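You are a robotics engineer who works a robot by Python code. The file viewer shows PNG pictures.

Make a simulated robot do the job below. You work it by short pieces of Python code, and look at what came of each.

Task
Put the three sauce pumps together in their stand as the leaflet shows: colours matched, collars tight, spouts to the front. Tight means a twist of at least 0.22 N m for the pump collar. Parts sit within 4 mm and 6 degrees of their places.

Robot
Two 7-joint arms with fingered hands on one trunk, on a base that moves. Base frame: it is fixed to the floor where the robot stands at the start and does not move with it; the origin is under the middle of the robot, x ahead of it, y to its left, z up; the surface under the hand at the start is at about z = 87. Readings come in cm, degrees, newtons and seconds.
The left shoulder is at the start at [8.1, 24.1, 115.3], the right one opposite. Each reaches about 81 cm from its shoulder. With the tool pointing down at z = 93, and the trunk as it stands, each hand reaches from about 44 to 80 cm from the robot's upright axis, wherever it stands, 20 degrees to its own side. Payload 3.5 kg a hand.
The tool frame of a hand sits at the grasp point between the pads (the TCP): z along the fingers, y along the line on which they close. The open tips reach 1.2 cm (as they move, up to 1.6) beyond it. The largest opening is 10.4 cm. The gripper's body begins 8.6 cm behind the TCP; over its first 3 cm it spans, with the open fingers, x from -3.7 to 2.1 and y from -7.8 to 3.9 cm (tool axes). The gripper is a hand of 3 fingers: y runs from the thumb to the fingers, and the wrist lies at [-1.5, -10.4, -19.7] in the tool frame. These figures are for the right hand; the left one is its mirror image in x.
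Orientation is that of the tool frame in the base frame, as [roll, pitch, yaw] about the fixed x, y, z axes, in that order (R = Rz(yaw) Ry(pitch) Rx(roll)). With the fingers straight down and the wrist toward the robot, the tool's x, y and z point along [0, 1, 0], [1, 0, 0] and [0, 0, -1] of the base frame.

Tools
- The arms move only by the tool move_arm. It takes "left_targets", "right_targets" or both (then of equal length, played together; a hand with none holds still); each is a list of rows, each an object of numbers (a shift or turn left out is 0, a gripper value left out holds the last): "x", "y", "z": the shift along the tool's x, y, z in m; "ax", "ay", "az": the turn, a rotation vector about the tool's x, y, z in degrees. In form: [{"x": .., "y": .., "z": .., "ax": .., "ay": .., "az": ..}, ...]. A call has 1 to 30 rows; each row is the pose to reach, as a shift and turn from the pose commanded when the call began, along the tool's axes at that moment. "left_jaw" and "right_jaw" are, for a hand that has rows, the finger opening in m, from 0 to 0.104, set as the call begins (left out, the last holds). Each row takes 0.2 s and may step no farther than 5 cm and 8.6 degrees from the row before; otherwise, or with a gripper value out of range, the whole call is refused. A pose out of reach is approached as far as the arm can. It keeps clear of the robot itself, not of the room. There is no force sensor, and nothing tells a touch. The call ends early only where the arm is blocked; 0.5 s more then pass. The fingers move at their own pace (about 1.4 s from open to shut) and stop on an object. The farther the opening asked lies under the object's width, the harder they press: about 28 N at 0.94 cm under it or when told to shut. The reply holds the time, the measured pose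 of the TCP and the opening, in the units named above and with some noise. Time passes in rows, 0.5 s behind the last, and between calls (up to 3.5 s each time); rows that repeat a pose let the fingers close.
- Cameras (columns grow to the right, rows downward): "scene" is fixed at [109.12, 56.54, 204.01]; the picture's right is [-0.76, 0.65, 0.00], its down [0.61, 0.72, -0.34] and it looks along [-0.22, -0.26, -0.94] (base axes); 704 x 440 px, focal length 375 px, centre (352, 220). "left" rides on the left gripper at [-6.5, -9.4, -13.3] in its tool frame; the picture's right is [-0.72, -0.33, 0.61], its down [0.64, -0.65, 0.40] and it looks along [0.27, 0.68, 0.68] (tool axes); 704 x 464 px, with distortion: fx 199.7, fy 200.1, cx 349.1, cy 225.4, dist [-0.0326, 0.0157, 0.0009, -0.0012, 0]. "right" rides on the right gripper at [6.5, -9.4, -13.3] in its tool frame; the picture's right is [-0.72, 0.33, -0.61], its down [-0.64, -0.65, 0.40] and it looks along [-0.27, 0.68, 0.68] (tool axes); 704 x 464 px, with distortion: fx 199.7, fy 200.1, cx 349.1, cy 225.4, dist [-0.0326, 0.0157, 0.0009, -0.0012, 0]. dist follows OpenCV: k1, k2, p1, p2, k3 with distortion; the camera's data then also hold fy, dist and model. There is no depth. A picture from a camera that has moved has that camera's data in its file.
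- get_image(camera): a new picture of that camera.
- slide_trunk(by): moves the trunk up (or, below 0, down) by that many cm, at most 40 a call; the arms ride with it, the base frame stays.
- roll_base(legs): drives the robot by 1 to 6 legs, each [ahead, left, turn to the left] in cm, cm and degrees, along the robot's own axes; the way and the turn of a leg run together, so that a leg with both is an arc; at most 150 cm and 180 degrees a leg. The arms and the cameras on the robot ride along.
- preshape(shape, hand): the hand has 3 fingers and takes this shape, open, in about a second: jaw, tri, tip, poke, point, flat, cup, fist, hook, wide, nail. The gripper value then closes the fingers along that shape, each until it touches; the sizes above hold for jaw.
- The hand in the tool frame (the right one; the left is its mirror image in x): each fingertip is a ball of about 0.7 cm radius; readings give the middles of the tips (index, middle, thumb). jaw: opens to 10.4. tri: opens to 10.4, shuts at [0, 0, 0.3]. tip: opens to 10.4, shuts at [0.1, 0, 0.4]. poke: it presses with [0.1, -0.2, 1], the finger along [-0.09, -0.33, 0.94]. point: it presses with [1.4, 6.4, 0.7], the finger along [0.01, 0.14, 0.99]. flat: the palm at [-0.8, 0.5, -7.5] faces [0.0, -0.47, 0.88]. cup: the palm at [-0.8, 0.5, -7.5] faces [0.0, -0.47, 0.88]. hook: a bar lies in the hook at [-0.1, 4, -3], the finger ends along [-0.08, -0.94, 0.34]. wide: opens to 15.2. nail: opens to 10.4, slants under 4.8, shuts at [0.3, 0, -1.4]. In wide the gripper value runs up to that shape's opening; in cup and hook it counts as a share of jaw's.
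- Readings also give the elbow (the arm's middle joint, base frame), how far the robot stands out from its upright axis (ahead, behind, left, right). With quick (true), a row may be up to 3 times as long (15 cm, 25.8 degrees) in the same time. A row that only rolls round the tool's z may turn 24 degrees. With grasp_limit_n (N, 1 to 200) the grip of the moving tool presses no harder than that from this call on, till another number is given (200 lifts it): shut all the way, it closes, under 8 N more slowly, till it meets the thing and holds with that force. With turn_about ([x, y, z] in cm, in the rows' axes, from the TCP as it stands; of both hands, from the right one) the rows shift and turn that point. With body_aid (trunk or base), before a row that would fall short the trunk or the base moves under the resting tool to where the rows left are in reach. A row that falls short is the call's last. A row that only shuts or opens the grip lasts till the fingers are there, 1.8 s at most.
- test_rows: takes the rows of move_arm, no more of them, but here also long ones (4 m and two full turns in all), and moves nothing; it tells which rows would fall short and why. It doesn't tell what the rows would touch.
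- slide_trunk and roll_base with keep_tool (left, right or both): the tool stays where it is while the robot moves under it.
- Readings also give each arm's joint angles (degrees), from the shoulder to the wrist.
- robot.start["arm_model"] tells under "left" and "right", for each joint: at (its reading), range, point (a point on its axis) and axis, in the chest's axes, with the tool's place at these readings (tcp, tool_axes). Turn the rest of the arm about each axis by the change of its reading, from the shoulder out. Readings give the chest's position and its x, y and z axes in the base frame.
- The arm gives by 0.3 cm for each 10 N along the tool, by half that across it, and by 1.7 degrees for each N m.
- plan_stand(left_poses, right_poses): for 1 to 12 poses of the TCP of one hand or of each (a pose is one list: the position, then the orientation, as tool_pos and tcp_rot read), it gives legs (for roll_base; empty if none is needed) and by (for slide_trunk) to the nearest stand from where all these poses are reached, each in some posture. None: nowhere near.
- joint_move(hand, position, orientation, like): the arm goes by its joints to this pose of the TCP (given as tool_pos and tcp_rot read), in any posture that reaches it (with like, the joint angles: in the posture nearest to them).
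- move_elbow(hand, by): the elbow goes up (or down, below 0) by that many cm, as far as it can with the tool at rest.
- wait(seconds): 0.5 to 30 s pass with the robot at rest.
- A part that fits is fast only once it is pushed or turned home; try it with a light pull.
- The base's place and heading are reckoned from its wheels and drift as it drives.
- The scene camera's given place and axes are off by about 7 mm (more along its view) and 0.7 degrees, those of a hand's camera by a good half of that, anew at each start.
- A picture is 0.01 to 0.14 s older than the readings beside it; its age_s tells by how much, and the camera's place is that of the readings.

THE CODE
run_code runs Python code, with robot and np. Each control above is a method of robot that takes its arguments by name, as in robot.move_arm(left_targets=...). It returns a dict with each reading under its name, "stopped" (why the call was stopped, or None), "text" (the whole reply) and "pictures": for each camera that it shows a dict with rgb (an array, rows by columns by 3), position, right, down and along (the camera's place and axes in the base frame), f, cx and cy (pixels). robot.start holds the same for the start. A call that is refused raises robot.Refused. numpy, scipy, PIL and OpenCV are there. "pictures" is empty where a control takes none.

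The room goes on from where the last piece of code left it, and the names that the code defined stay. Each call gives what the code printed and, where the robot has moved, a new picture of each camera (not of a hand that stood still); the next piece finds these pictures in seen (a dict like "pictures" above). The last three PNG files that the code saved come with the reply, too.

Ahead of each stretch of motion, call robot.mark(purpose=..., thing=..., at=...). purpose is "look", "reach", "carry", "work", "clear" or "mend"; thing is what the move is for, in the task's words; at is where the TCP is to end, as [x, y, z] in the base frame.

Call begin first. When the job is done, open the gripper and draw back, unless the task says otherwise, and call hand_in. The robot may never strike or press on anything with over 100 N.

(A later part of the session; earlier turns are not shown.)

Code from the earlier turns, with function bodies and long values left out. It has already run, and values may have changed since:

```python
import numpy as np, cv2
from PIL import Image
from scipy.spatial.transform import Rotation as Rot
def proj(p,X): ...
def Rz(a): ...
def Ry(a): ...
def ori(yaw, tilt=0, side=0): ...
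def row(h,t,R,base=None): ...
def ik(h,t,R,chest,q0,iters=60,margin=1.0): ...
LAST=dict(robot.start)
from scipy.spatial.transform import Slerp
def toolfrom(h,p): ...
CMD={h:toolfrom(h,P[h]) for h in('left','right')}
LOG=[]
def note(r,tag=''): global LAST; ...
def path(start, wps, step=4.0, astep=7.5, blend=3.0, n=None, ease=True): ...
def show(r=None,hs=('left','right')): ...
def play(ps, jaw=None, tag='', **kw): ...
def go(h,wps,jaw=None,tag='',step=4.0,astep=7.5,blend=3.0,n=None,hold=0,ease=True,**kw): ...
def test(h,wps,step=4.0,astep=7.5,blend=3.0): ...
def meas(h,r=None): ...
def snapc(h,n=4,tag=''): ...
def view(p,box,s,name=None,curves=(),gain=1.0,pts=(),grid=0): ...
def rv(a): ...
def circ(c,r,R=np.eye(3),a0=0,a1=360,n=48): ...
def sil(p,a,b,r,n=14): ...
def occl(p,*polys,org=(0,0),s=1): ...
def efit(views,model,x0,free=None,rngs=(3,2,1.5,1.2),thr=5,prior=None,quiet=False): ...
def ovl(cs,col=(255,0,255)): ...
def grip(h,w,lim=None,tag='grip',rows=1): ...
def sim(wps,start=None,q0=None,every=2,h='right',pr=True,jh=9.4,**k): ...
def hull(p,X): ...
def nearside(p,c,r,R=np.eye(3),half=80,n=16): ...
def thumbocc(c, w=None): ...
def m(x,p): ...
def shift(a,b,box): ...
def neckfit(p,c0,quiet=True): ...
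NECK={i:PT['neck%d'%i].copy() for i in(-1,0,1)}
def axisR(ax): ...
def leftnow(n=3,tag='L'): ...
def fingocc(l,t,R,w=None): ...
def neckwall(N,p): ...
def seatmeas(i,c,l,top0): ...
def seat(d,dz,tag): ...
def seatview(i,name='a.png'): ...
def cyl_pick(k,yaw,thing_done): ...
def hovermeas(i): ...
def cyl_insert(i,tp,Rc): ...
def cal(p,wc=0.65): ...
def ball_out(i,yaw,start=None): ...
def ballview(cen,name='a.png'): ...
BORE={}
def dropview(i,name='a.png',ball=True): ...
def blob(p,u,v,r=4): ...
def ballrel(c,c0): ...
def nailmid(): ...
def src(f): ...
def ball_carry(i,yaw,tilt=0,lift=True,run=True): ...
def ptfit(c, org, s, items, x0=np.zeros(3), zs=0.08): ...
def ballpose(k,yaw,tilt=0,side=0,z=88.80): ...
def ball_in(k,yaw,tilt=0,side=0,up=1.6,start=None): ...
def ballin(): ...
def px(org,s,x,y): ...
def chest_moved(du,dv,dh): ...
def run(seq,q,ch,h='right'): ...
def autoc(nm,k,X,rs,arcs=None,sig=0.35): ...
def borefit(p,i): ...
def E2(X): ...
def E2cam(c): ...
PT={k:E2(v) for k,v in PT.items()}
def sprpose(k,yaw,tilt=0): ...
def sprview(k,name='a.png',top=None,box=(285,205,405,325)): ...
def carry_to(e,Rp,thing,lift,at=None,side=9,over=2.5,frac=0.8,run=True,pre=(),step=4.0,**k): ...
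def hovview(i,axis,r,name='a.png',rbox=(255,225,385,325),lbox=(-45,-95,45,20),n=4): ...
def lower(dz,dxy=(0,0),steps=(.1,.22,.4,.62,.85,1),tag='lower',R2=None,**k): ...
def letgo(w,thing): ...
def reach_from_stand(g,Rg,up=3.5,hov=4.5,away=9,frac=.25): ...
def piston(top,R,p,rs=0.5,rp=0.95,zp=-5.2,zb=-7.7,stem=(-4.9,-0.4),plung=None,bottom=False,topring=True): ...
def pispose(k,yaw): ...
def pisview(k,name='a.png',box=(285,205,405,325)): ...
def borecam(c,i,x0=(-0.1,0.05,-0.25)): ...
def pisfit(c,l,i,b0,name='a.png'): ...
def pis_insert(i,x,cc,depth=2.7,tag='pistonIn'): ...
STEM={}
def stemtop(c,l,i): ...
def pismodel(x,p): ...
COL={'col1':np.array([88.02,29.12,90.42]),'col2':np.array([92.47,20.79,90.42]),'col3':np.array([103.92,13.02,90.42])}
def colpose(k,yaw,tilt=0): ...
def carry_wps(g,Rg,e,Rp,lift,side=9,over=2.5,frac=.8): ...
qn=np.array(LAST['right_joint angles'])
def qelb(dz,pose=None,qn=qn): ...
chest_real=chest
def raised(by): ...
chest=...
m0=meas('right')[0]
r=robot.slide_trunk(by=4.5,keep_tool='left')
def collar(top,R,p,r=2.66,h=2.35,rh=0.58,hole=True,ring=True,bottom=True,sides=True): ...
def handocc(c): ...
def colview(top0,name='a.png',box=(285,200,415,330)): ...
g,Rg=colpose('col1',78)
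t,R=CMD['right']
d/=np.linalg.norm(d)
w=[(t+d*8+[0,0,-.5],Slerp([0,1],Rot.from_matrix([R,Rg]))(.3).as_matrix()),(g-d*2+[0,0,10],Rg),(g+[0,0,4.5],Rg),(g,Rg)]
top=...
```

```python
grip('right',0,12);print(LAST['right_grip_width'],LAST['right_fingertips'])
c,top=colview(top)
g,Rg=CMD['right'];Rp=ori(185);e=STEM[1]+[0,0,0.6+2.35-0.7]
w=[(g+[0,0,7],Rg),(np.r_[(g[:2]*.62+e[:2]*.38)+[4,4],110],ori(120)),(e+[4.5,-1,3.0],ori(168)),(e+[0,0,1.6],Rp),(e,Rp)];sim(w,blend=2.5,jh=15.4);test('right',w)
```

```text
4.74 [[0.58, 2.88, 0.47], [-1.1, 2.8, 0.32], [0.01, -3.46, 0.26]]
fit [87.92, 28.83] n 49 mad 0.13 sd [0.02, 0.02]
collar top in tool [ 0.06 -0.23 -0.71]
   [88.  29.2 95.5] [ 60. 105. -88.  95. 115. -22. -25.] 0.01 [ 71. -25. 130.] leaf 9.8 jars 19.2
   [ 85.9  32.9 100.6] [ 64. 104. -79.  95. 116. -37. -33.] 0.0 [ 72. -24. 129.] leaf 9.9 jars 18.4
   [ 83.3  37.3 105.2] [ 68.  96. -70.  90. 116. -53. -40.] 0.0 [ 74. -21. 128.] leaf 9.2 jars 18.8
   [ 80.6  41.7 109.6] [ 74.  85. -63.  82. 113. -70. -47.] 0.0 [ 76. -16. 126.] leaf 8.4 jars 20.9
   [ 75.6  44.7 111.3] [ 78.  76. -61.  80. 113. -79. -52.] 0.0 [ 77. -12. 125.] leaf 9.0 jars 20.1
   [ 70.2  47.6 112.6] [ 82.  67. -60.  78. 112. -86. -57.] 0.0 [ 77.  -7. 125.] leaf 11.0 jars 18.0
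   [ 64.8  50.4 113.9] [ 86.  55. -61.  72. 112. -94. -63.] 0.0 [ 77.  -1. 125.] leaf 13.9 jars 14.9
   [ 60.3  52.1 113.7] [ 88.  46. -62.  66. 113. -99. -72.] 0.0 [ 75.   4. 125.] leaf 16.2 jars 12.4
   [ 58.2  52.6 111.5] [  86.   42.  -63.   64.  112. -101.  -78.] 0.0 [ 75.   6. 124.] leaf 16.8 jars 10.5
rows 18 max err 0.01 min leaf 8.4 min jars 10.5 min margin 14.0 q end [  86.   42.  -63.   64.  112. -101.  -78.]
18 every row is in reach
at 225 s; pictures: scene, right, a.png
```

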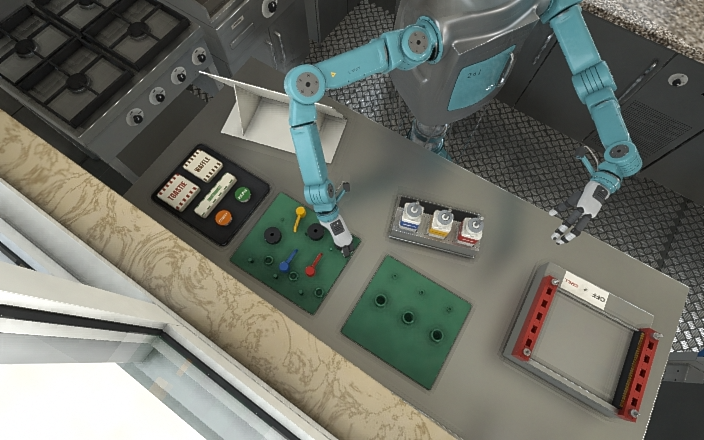

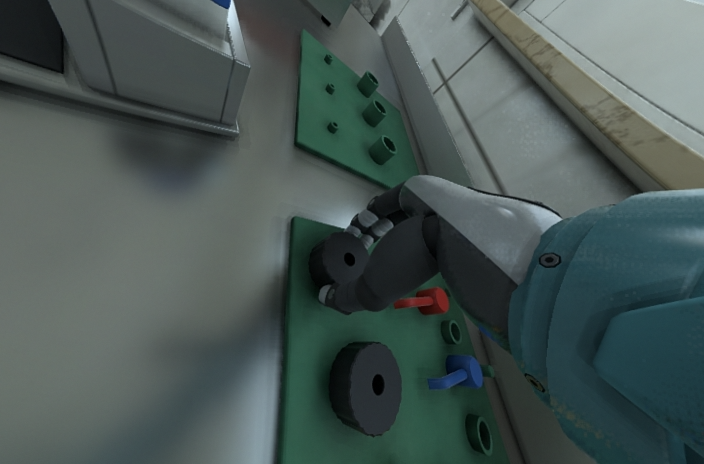

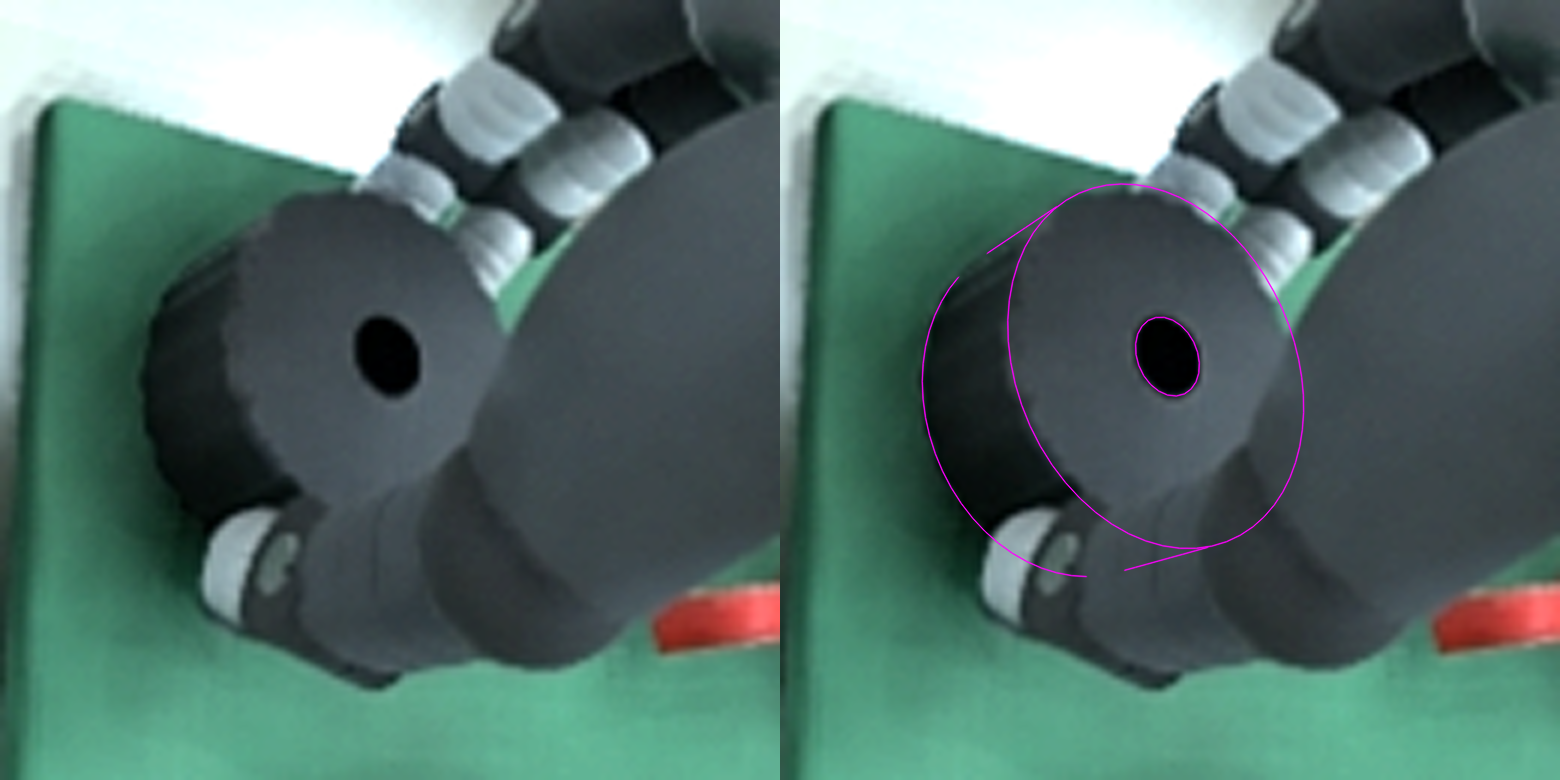

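```python
CT=np.array([0.06,-0.23,-0.71])
def col_carry(i,yaw=185,mid=None,run=True):
    g,Rg=CMD['right'];Rp=ori(yaw);e=STEM[i]+[-0.1,0.05,0.6+2.35]-Rp@CT;y0=np.degrees(np.arctan2(Rg[1,1],Rg[0,1]));f=lambda s:ori(y0+(yaw-y0)*s)
    w=[(g+[0,0,7],f(.1)),(np.r_[mid,110.5],f(.45)),(e+[4.5,-1,3.0],f(.85)),(e+[0,0,1.6],Rp),(e,Rp)];s=(g+[0,0,.8],Rg)
    ps=[s]+path(s,w,blend=2.5);ps.append(ps[-1]);sim(w,blend=2.5,pr=False,jh=15.4)
    dmin={j:min(np.hypot(*(t-STEM[j])[:2]) for t,R in ps if t[2]<112.2) for j in STEM if j!=i};print('side gap to stems while low',dmin)
    r=robot.test_rows(right_targets=[row('right',*p) for p in ps]);print(len(ps),r['text'].split('\n')[0])
    if run and r['text'].startswith('every') and min(dmin.values())>7:
        robot.mark(purpose='carry',thing='pump collar',at=[float(a) for a in BORE[i]]);play({'right':ps},tag='carryCol');show(hs=['right']);print(LAST['right_fingertips']);return True
def colhov(i,name='a.png',top=None,ov=True,lbox=(-55,-95,55,25)):
    c=handocc(cal(snapc('right',4,'hov')));l=leftnow(4);t,R=c['tool'];top=t+R@CT if top is None else top;u=proj(l,BORE[i])[0]
    o=lambda p:ovl(collar(top,np.eye(3),p))+ovl([circ(BORE[i],2.13),circ(STEM[i],.36)],(0,255,255))
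    rb=(265,205,395,325);box=(int(u[0]+lbox[0]),int(u[1]+lbox[1]),int(u[0]+lbox[2]),int(u[1]+lbox[3]))
    A=view(c,rb,6,None,[],2.0,grid=10);B=view(c,rb,6,None,o(c),2.0);C=view(l,box,7,None,[],1.6,grid=10);D=view(l,box,7,None,o(l),1.6)
    tp=np.hstack([A,B]);bot=np.hstack([C,D]);W=max(tp.shape[1],bot.shape[1]);pad=lambda x:np.pad(x,((0,0),(0,W-x.shape[1]),(0,0)))
    Image.fromarray(np.vstack([pad(tp),pad(bot)])).save(name);print('left box',box,'rows from',tp.shape[0]);return c,l
if col_carry(1,mid=(80.5,42.3)): c,l=colhov(1)
```

```text
rows 17 max err 0.0 min leaf 8.3 min jars 11.4 min margin 16.0 q end [ 89.  42. -68.  64. 115. -99. -79.]
side gap to stems while low {0: np.float64(9.165514549674642), -1: np.float64(9.590706417168697)}
18 every row is in reach
t 228.7 stopped: None
  right [57.93, 52.4, 111.57] [179.9, 0.1, -85.1] w 4.41 q [89.0, 43.2, -68.7, 65.5, 116.1, -98.3, -78.3] elbow [69.83, 27.64, 125.0] | cmd [ 57.83  52.65 111.45]
[[0.64, 2.82, 0.4], [-1.19, 2.72, 0.43], [-0.1, -3.29, 0.33]]
  left drift [ 0.03 -0.04  0.02  0.03  0.02 -0.01] 9
left box (456, 147, 566, 267) rows from 720
at 229 s; pictures: scene, right, a.png
```

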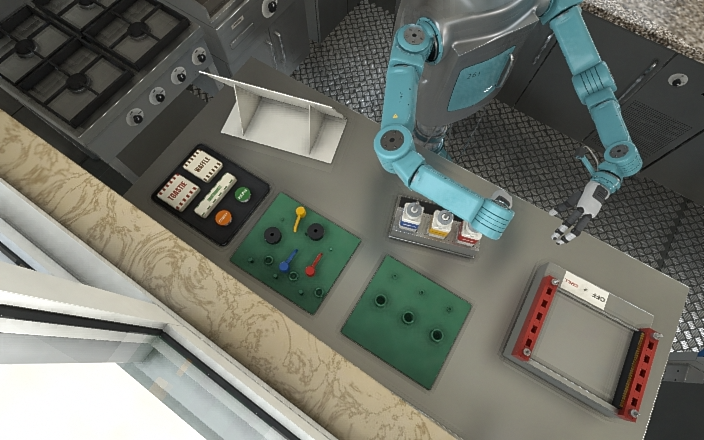

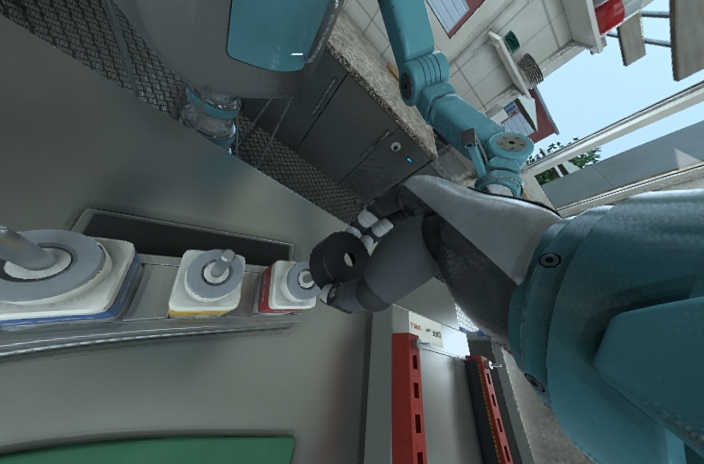

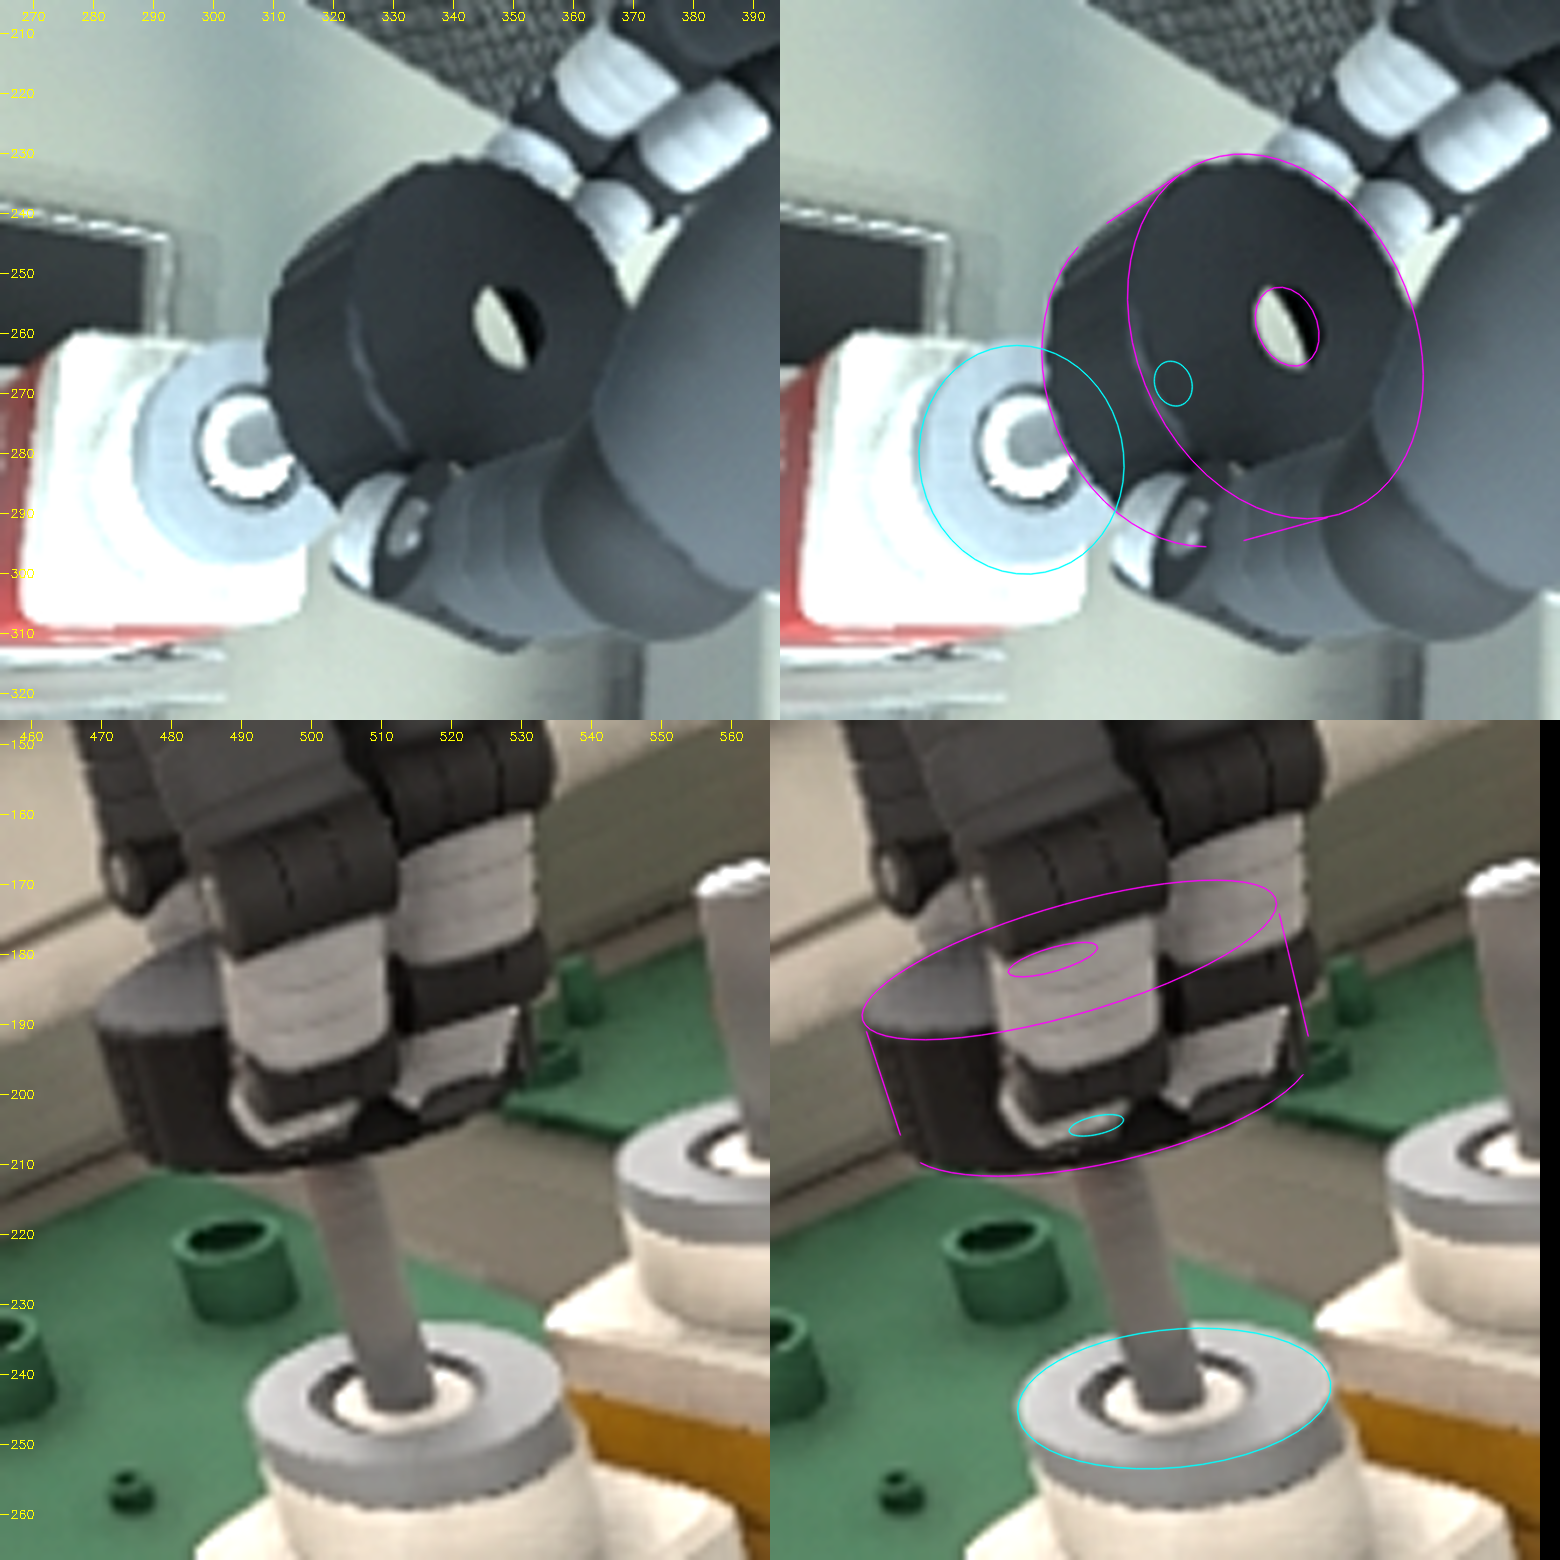

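```python
R33=c;L33=l
DONE=set()
def az(p,B): return np.degrees(np.arctan2(*(p['position']-B)[1::-1]))
def standcam(c,i,hide=True,x0=(-0.1,0.1,-0.1),prior=(.3,.3,.15,.12,.12,.12)):
    # pose of the right camera from flanges, plungers, stems and finished collars
    c=dict(c);t,R=c['tool'];m=c.get('occ',np.zeros((464,704),np.uint8)).copy()
    if hide:
        top=t+R@CT;X=np.vstack([circ(top,2.85),circ(top-[0,0,2.45],2.85)]);cv2.fillConvexPoly(m,cv2.convexHull(proj(c,X).round().astype(np.int32)),1)
    c['occ']=m
    def mv(x): return lambda X:(X-c['position'])@rv(x[3:]).T+c['position']+x[:3]
    def mod(x,p):
        cs=[]
        for j in(-1,0,1):
            B=BORE[j];a=az(p,B)
            if j in DONE: cs+=[circ(CTOP[j],2.64,a0=a-140,a1=a+140,n=40)]
            else: cs+=[circ(B,2.13,a0=a-150,a1=a+150,n=40),circ(B,.95,a0=a-120,a1=a+120,n=20)]
            if j!=i and j not in HEADED: cs+=sil(p,B+[0,0,2],STEM[j]-[0,0,.4],.5,8)
        f=mv(x);return [f(X) for X in cs]
    x=efit([c],mod,np.r_[x0,0,0,0],rngs=(3,2,1.5,1.2),prior=prior);Ri=rv(x[3:]).T;q=dict(c);q['position']=c['position']-Ri@x[:3]
    for k in('right','down','along'): q[k]=Ri@c[k]
    q['tool']=(q['position']+Ri@(t-c['position']),Ri@R);q.pop('occ');return handocc(q)
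HEADED=set();CTOP={}
def leftocc(l,t,R):
    l.pop('occ',None);ft=np.array(LAST['right_fingertips'])
    for k in(0,1,2):
        a=ft[k];s=1 if k<2 else -1
        if (t+R@a-l['position'])@l['along']>(t-l['position'])@l['along']+1.5: continue
        X=[t+R@(a+[dx,s*dy,dz]) for dx in(-.85,.85) for dy,dz in((-.6,0.6),(0.5,0.85),(1.6,-.5),(2.3,-3.2),(2.2,-9),(0,-9),(-.3,-2),(-.7,-.5))];occl(l,hull(l,X))
    return l
def colfit(c,l,i,name='a.png',cam=True,top0=None,pr=(.3,.3,.3,2,2)):
    cc=standcam(c,i) if cam else c;t,R=cc['tool'];l=leftocc(l,t,R)
    m=lambda x,p:collar(x[:3],axisR([x[3]/57.3,x[4]/57.3,1]),p,r=2.64,hole=p['hand']=='right' and x[2]>STEM[i][2]+.8)
    x=efit([cc,l],m,np.r_[t+R@CT if top0 is None else top0,.1,.1],rngs=(2.5,2,1.5,1.2),prior=pr)
    print('top-bore',x[:3]-BORE[i],'top-stem',(x[:3]-STEM[i])[:2],'tilt',x[3:],'in tool',R.T@(x[:3]-t),'tool-cmd',t-CMD['right'][0])
    u=proj(l,x[:3])[0];bo=ovl([circ(BORE[i],2.13),circ(BORE[i],.95)],(0,255,255))
    A=view(cc,(280,220,380,310),8,None,bo+ovl(m(x,cc)),2);B=view(l,(int(u[0]-50),int(u[1]-25),int(u[0]+50),int(u[1]-25)+90),8,None,bo+ovl(m(x,l)),1.8)
    Image.fromarray(np.hstack([A,B])).save(name);return x,cc
x,cc=colfit(c,l,1)
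view(cc,(0,215,330,335),5,'b.png',ovl([circ(BORE[j],r_) for j in BORE for r_ in(2.13,.95)]+[circ(STEM[j],.36) for j in STEM]),1.2);
```

```text
fit [-0.3, 0.08, -0.27, 0.0, -0.03, 0.37] n 159 mad 0.34 sd [0.05, 0.05, 0.04, 0.11, 0.13, 0.09]
fit [58.18, 52.55, 112.1, -0.02, -1.99] n 108 mad 0.23 sd [0.02, 0.01, 0.02, 0.69, 0.76]
top-bore [ 0.03 -0.12  8.08] top-stem [ 0.02 -0.01] tilt [-0.02 -1.99] in tool [ 0.01 -0.   -0.4 ] tool-cmd [ 0.35 -0.09  0.26]
at 229 s; pictures: a.png, b.png
```

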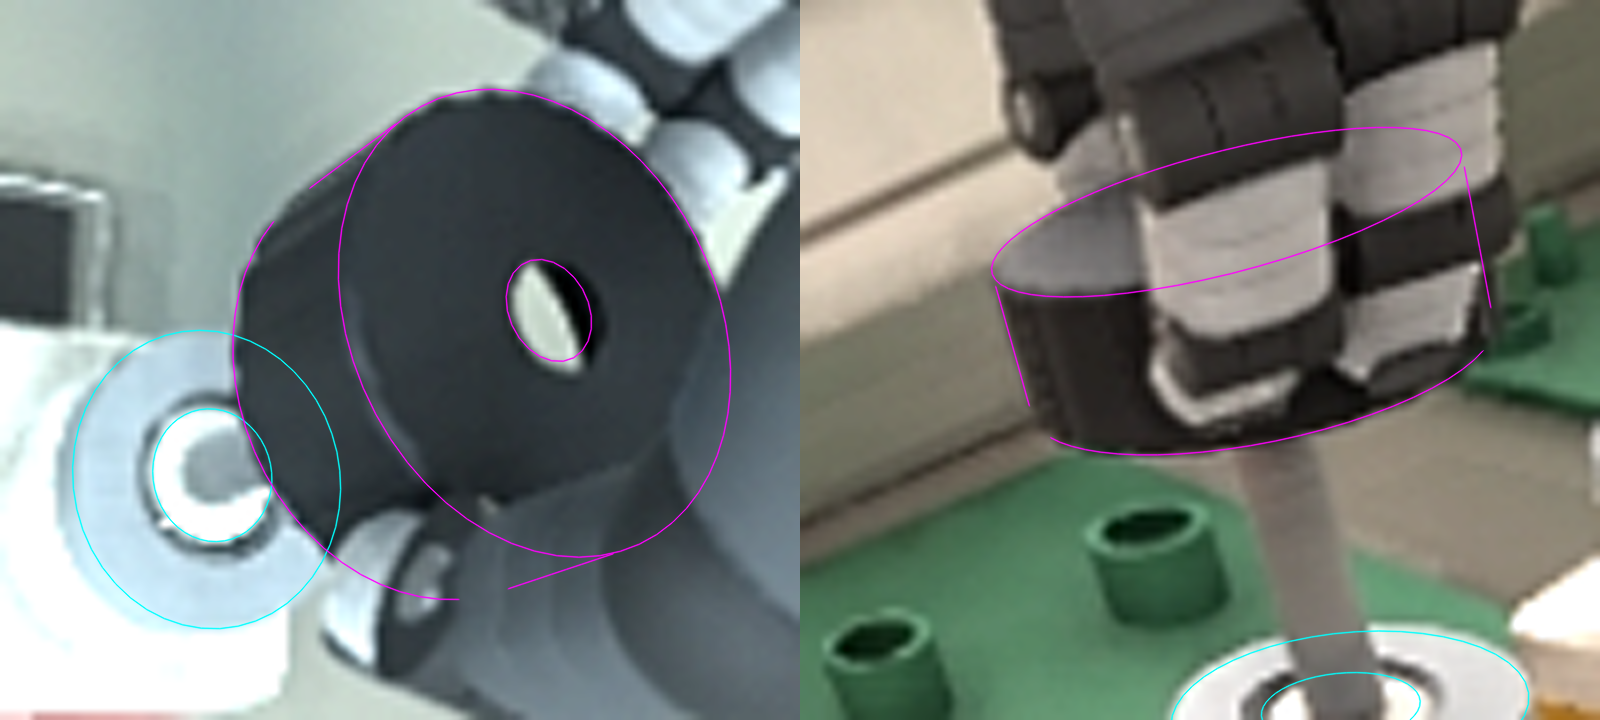

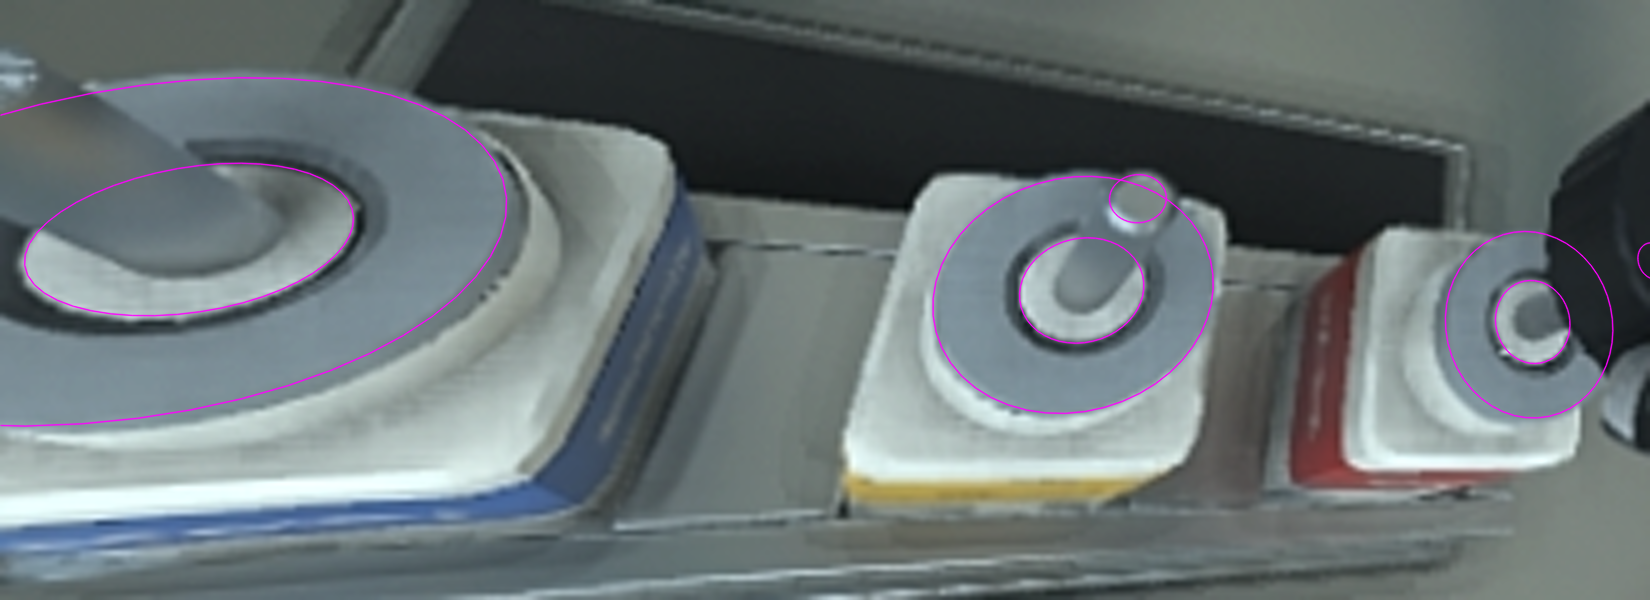

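```python
def colm(x,p,hole=True):
    top=x[:3];R=axisR([x[3]/57.3,x[4]/57.3,1]);ax=R[:,2];r=x[5];h=x[6];a=az(p,top)
    cs=[circ(top,r,R,a+95,a+265,40)]+sil(p,top-ax*.2,top-ax*(h-.2),r,10)+[circ(top-ax*h,r,R,a-70,a+70,40)]
    if p['hand']=='left': cs+=[circ(top,r-.04,R,a-80,a+80,30)]
    elif hole: cs+=[circ(top,.58,R,a-100,a+100,20)]
    return cs
def colfit(c,l,i,name='a.png',cam=True,top0=None,pr=(.3,.3,.3,2,2,.02,.03),hole=True):
    cc=standcam(c,i) if cam else c;t,R=cc['tool'];l=leftocc(l,t,R);m=lambda x,p:colm(x,p,hole)
    x=efit([cc,l],m,np.r_[t+R@CT if top0 is None else top0,.1,.1,2.63,2.35],rngs=(2.5,2,1.5,1.2),prior=pr)
    print('top-bore',x[:3]-BORE[i],'top-stem',(x[:3]-STEM[i])[:2],'tilt',x[3:5],'in tool',R.T@(x[:3]-t),'tool-cmd',t-CMD['right'][0])
    u=proj(l,x[:3])[0];bo=ovl([circ(BORE[i],2.13),circ(BORE[i],.95)],(0,255,255))
    A=view(cc,(280,220,380,310),8,None,bo+ovl(m(x,cc)),2);B=view(l,(int(u[0]-50),int(u[1]-25),int(u[0]+50),int(u[1]-25)+90),8,None,bo+ovl(m(x,l)),1.8)
    Image.fromarray(np.hstack([A,B])).save(name);return x,cc
CT=np.array([-0.05,-0.1,-0.52])
x,cc=colfit(c,l,1)
x1=efit([l],colm,x,free=[1,2,4],rngs=(1.5,1.2))
print('pick picture:');c0=handocc(dict(c));
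```

```text
fit [-0.3, 0.08, -0.27, 0.0, -0.03, 0.37] n 159 mad 0.34 sd [0.05, 0.05, 0.04, 0.11, 0.13, 0.09]
fit [58.2, 52.57, 112.17, 0.51, -0.65, 2.63, 2.44] n 131 mad 0.18 sd [0.02, 0.02, 0.02, 0.67, 0.62, 0.01, 0.03]
top-bore [ 0.05 -0.1   8.14] top-stem [0.04 0.01] tilt [ 0.51 -0.65] in tool [-0.01 -0.02 -0.46] tool-cmd [ 0.35 -0.09  0.26]
fit [58.2, 52.54, 112.15, 0.51, -1.16, 2.63, 2.44] n 65 mad 0.11 sd [0.02, 0.01, 0.6]
pick picture:
at 229 s; pictures: a.png
```

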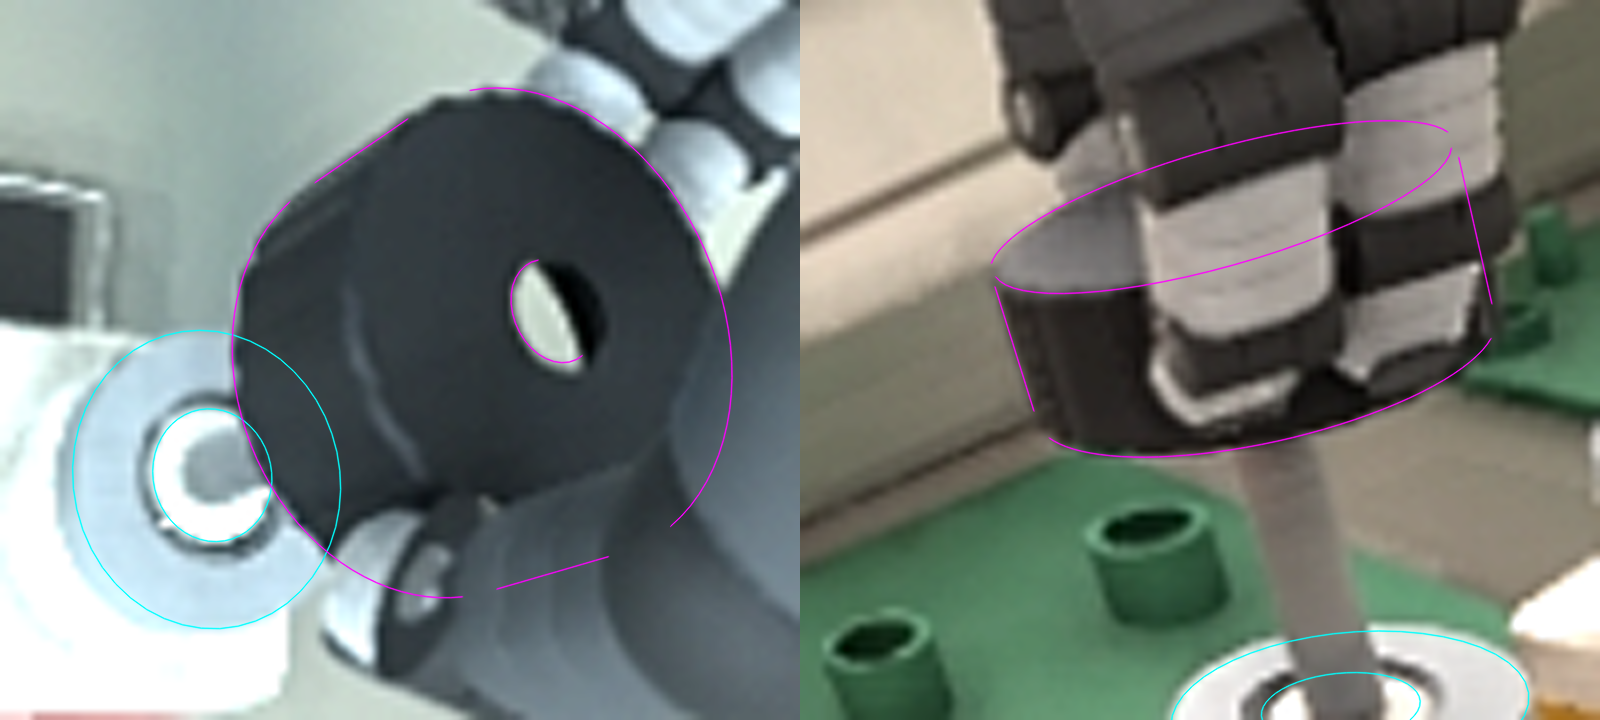

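```python
CT=cc['tool'][1].T@(x[:3]-cc['tool'][0]);top1=x[:3].copy()
lower(4.6,(-0.03,0.02),steps=(.15,.38,.55,.66,.8,1),tag='colOver');print(LAST['right_fingertips'])
c,l=colhov(1,top=top1+[-.03,.02,-4.6],lbox=(-55,-70,55,35))
```

```text
[[0.64, 2.82, 0.4], [-1.19, 2.72, 0.43], [-0.1, -3.29, 0.33]]
  left drift [ 0.04 -0.04  0.    0.03  0.02 -0.01] 8
left box (456, 172, 566, 277) rows from 720
at 230 s; pictures: scene, right, a.png
```

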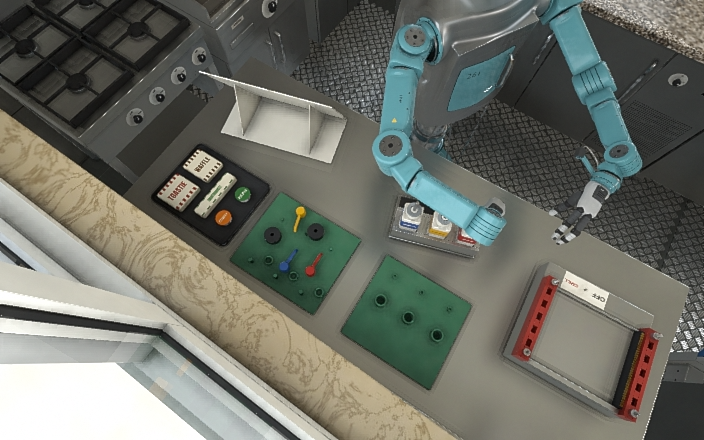

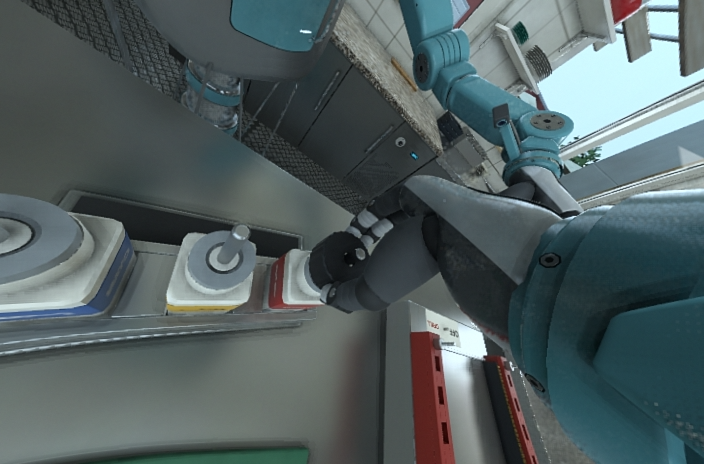

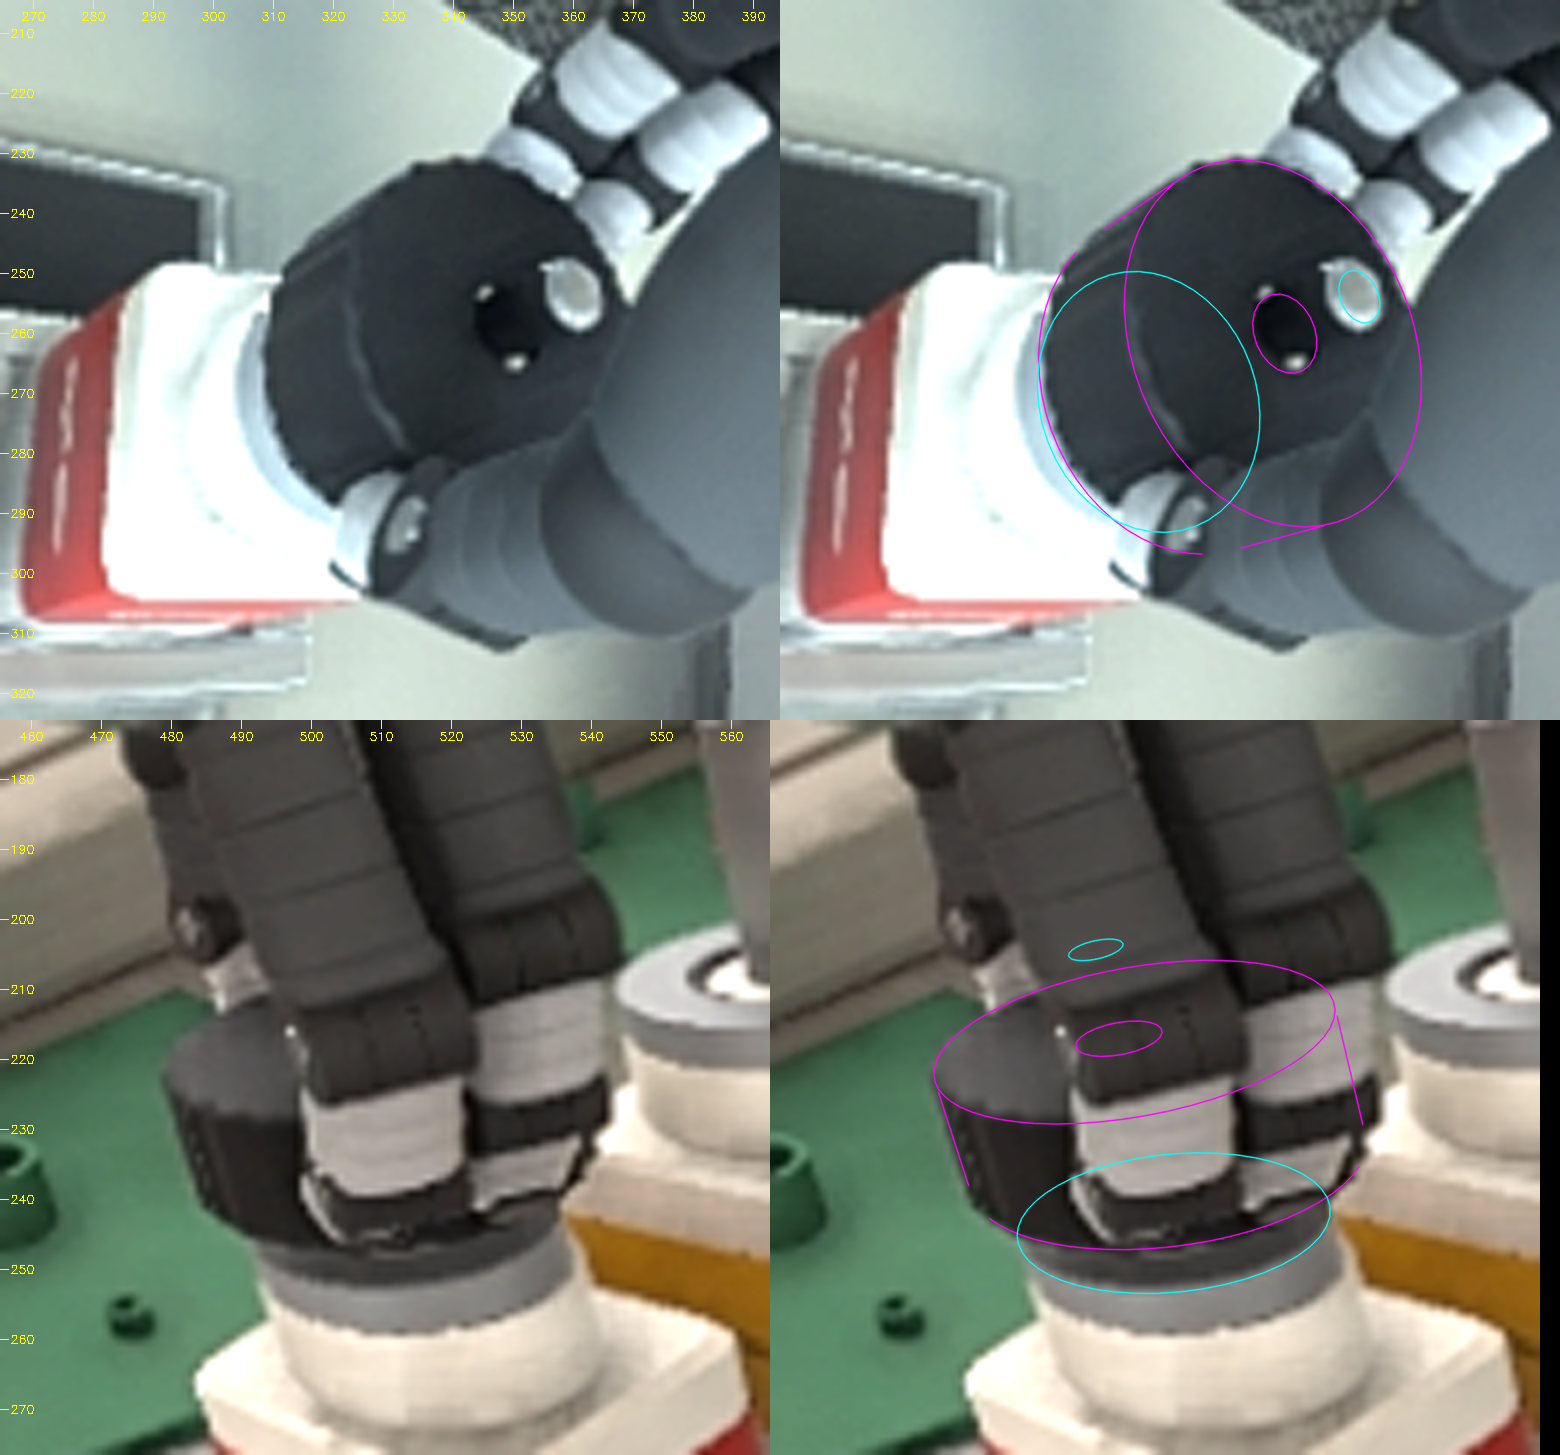

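```python
x,cc=colfit(c,l,1,'b.png',hole=False,top0=top1+[-.03,.02,-4.6]);xA=x.copy()
AX={i:(BORE[i][:2]+NECK[i][:2])/2 for i in BORE}
d=AX[1]-x[:2];print('to axis',d)
if np.linalg.norm(d)<0.2:
    dz=x[2]-x[6]-102.75
    lower(dz,d*0.8,steps=(.25,.5,.72,.88,1),tag='colDown');print(LAST['right_fingertips'],meas('right')[0]-CMD['right'][0])
    c=handocc(cal(snapc('right',4,'hov')));l=leftnow(4);exp=x[:3]+[d[0]*.8,d[1]*.8,-dz]
    x,cc=colfit(c,l,1,hole=False,top0=exp);print('fit-expected',x[:3]-exp)
```

```text
fit [-0.25, 0.06, -0.17, -0.09, 0.01, 0.28] n 99 mad 0.27 sd [0.04, 0.09, 0.05, 0.31, 0.12, 0.14]
fit [58.22, 52.6, 107.51, 0.42, -1.66, 2.65, 2.36] n 86 mad 0.18 sd [0.03, 0.02, 0.04, 1.24, 0.96, 0.01, 0.03]
top-bore [ 0.07 -0.07  3.49] top-stem [0.06 0.04] tilt [ 0.42 -1.66] in tool [ 0.03 -0.12 -0.47] tool-cmd [ 0.3  -0.05  0.2 ]
to axis [-0.09  0.03]
[[0.64, 2.82, 0.4], [-1.19, 2.72, 0.43], [-0.1, -3.29, 0.33]] [ 0.04 -0.11  0.03]
  left drift [ 0.05 -0.09  0.02  0.07  0.03  0.02] 8
fit [-0.19, 0.03, -0.25, -0.02, 0.02, 0.28] n 80 mad 0.29 sd [0.04, 0.03, 0.04, 0.12, 0.13, 0.13]
fit [58.05, 52.67, 105.25, 0.0, 0.04, 2.64, 2.35] n 82 mad 0.13 sd [0.03, 0.02, 0.04, 1.28, 0.94, 0.01, 0.03]
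top-bore [-0.1  -0.    1.23] top-stem [-0.11  0.11] tilt [0.   0.04] in tool [ 0.02 -0.11 -0.54] tool-cmd [ 0.21 -0.01  0.27]
fit-expected [-0.1   0.05  0.15]
at 232 s; pictures: scene, right, b.png, a.png
```

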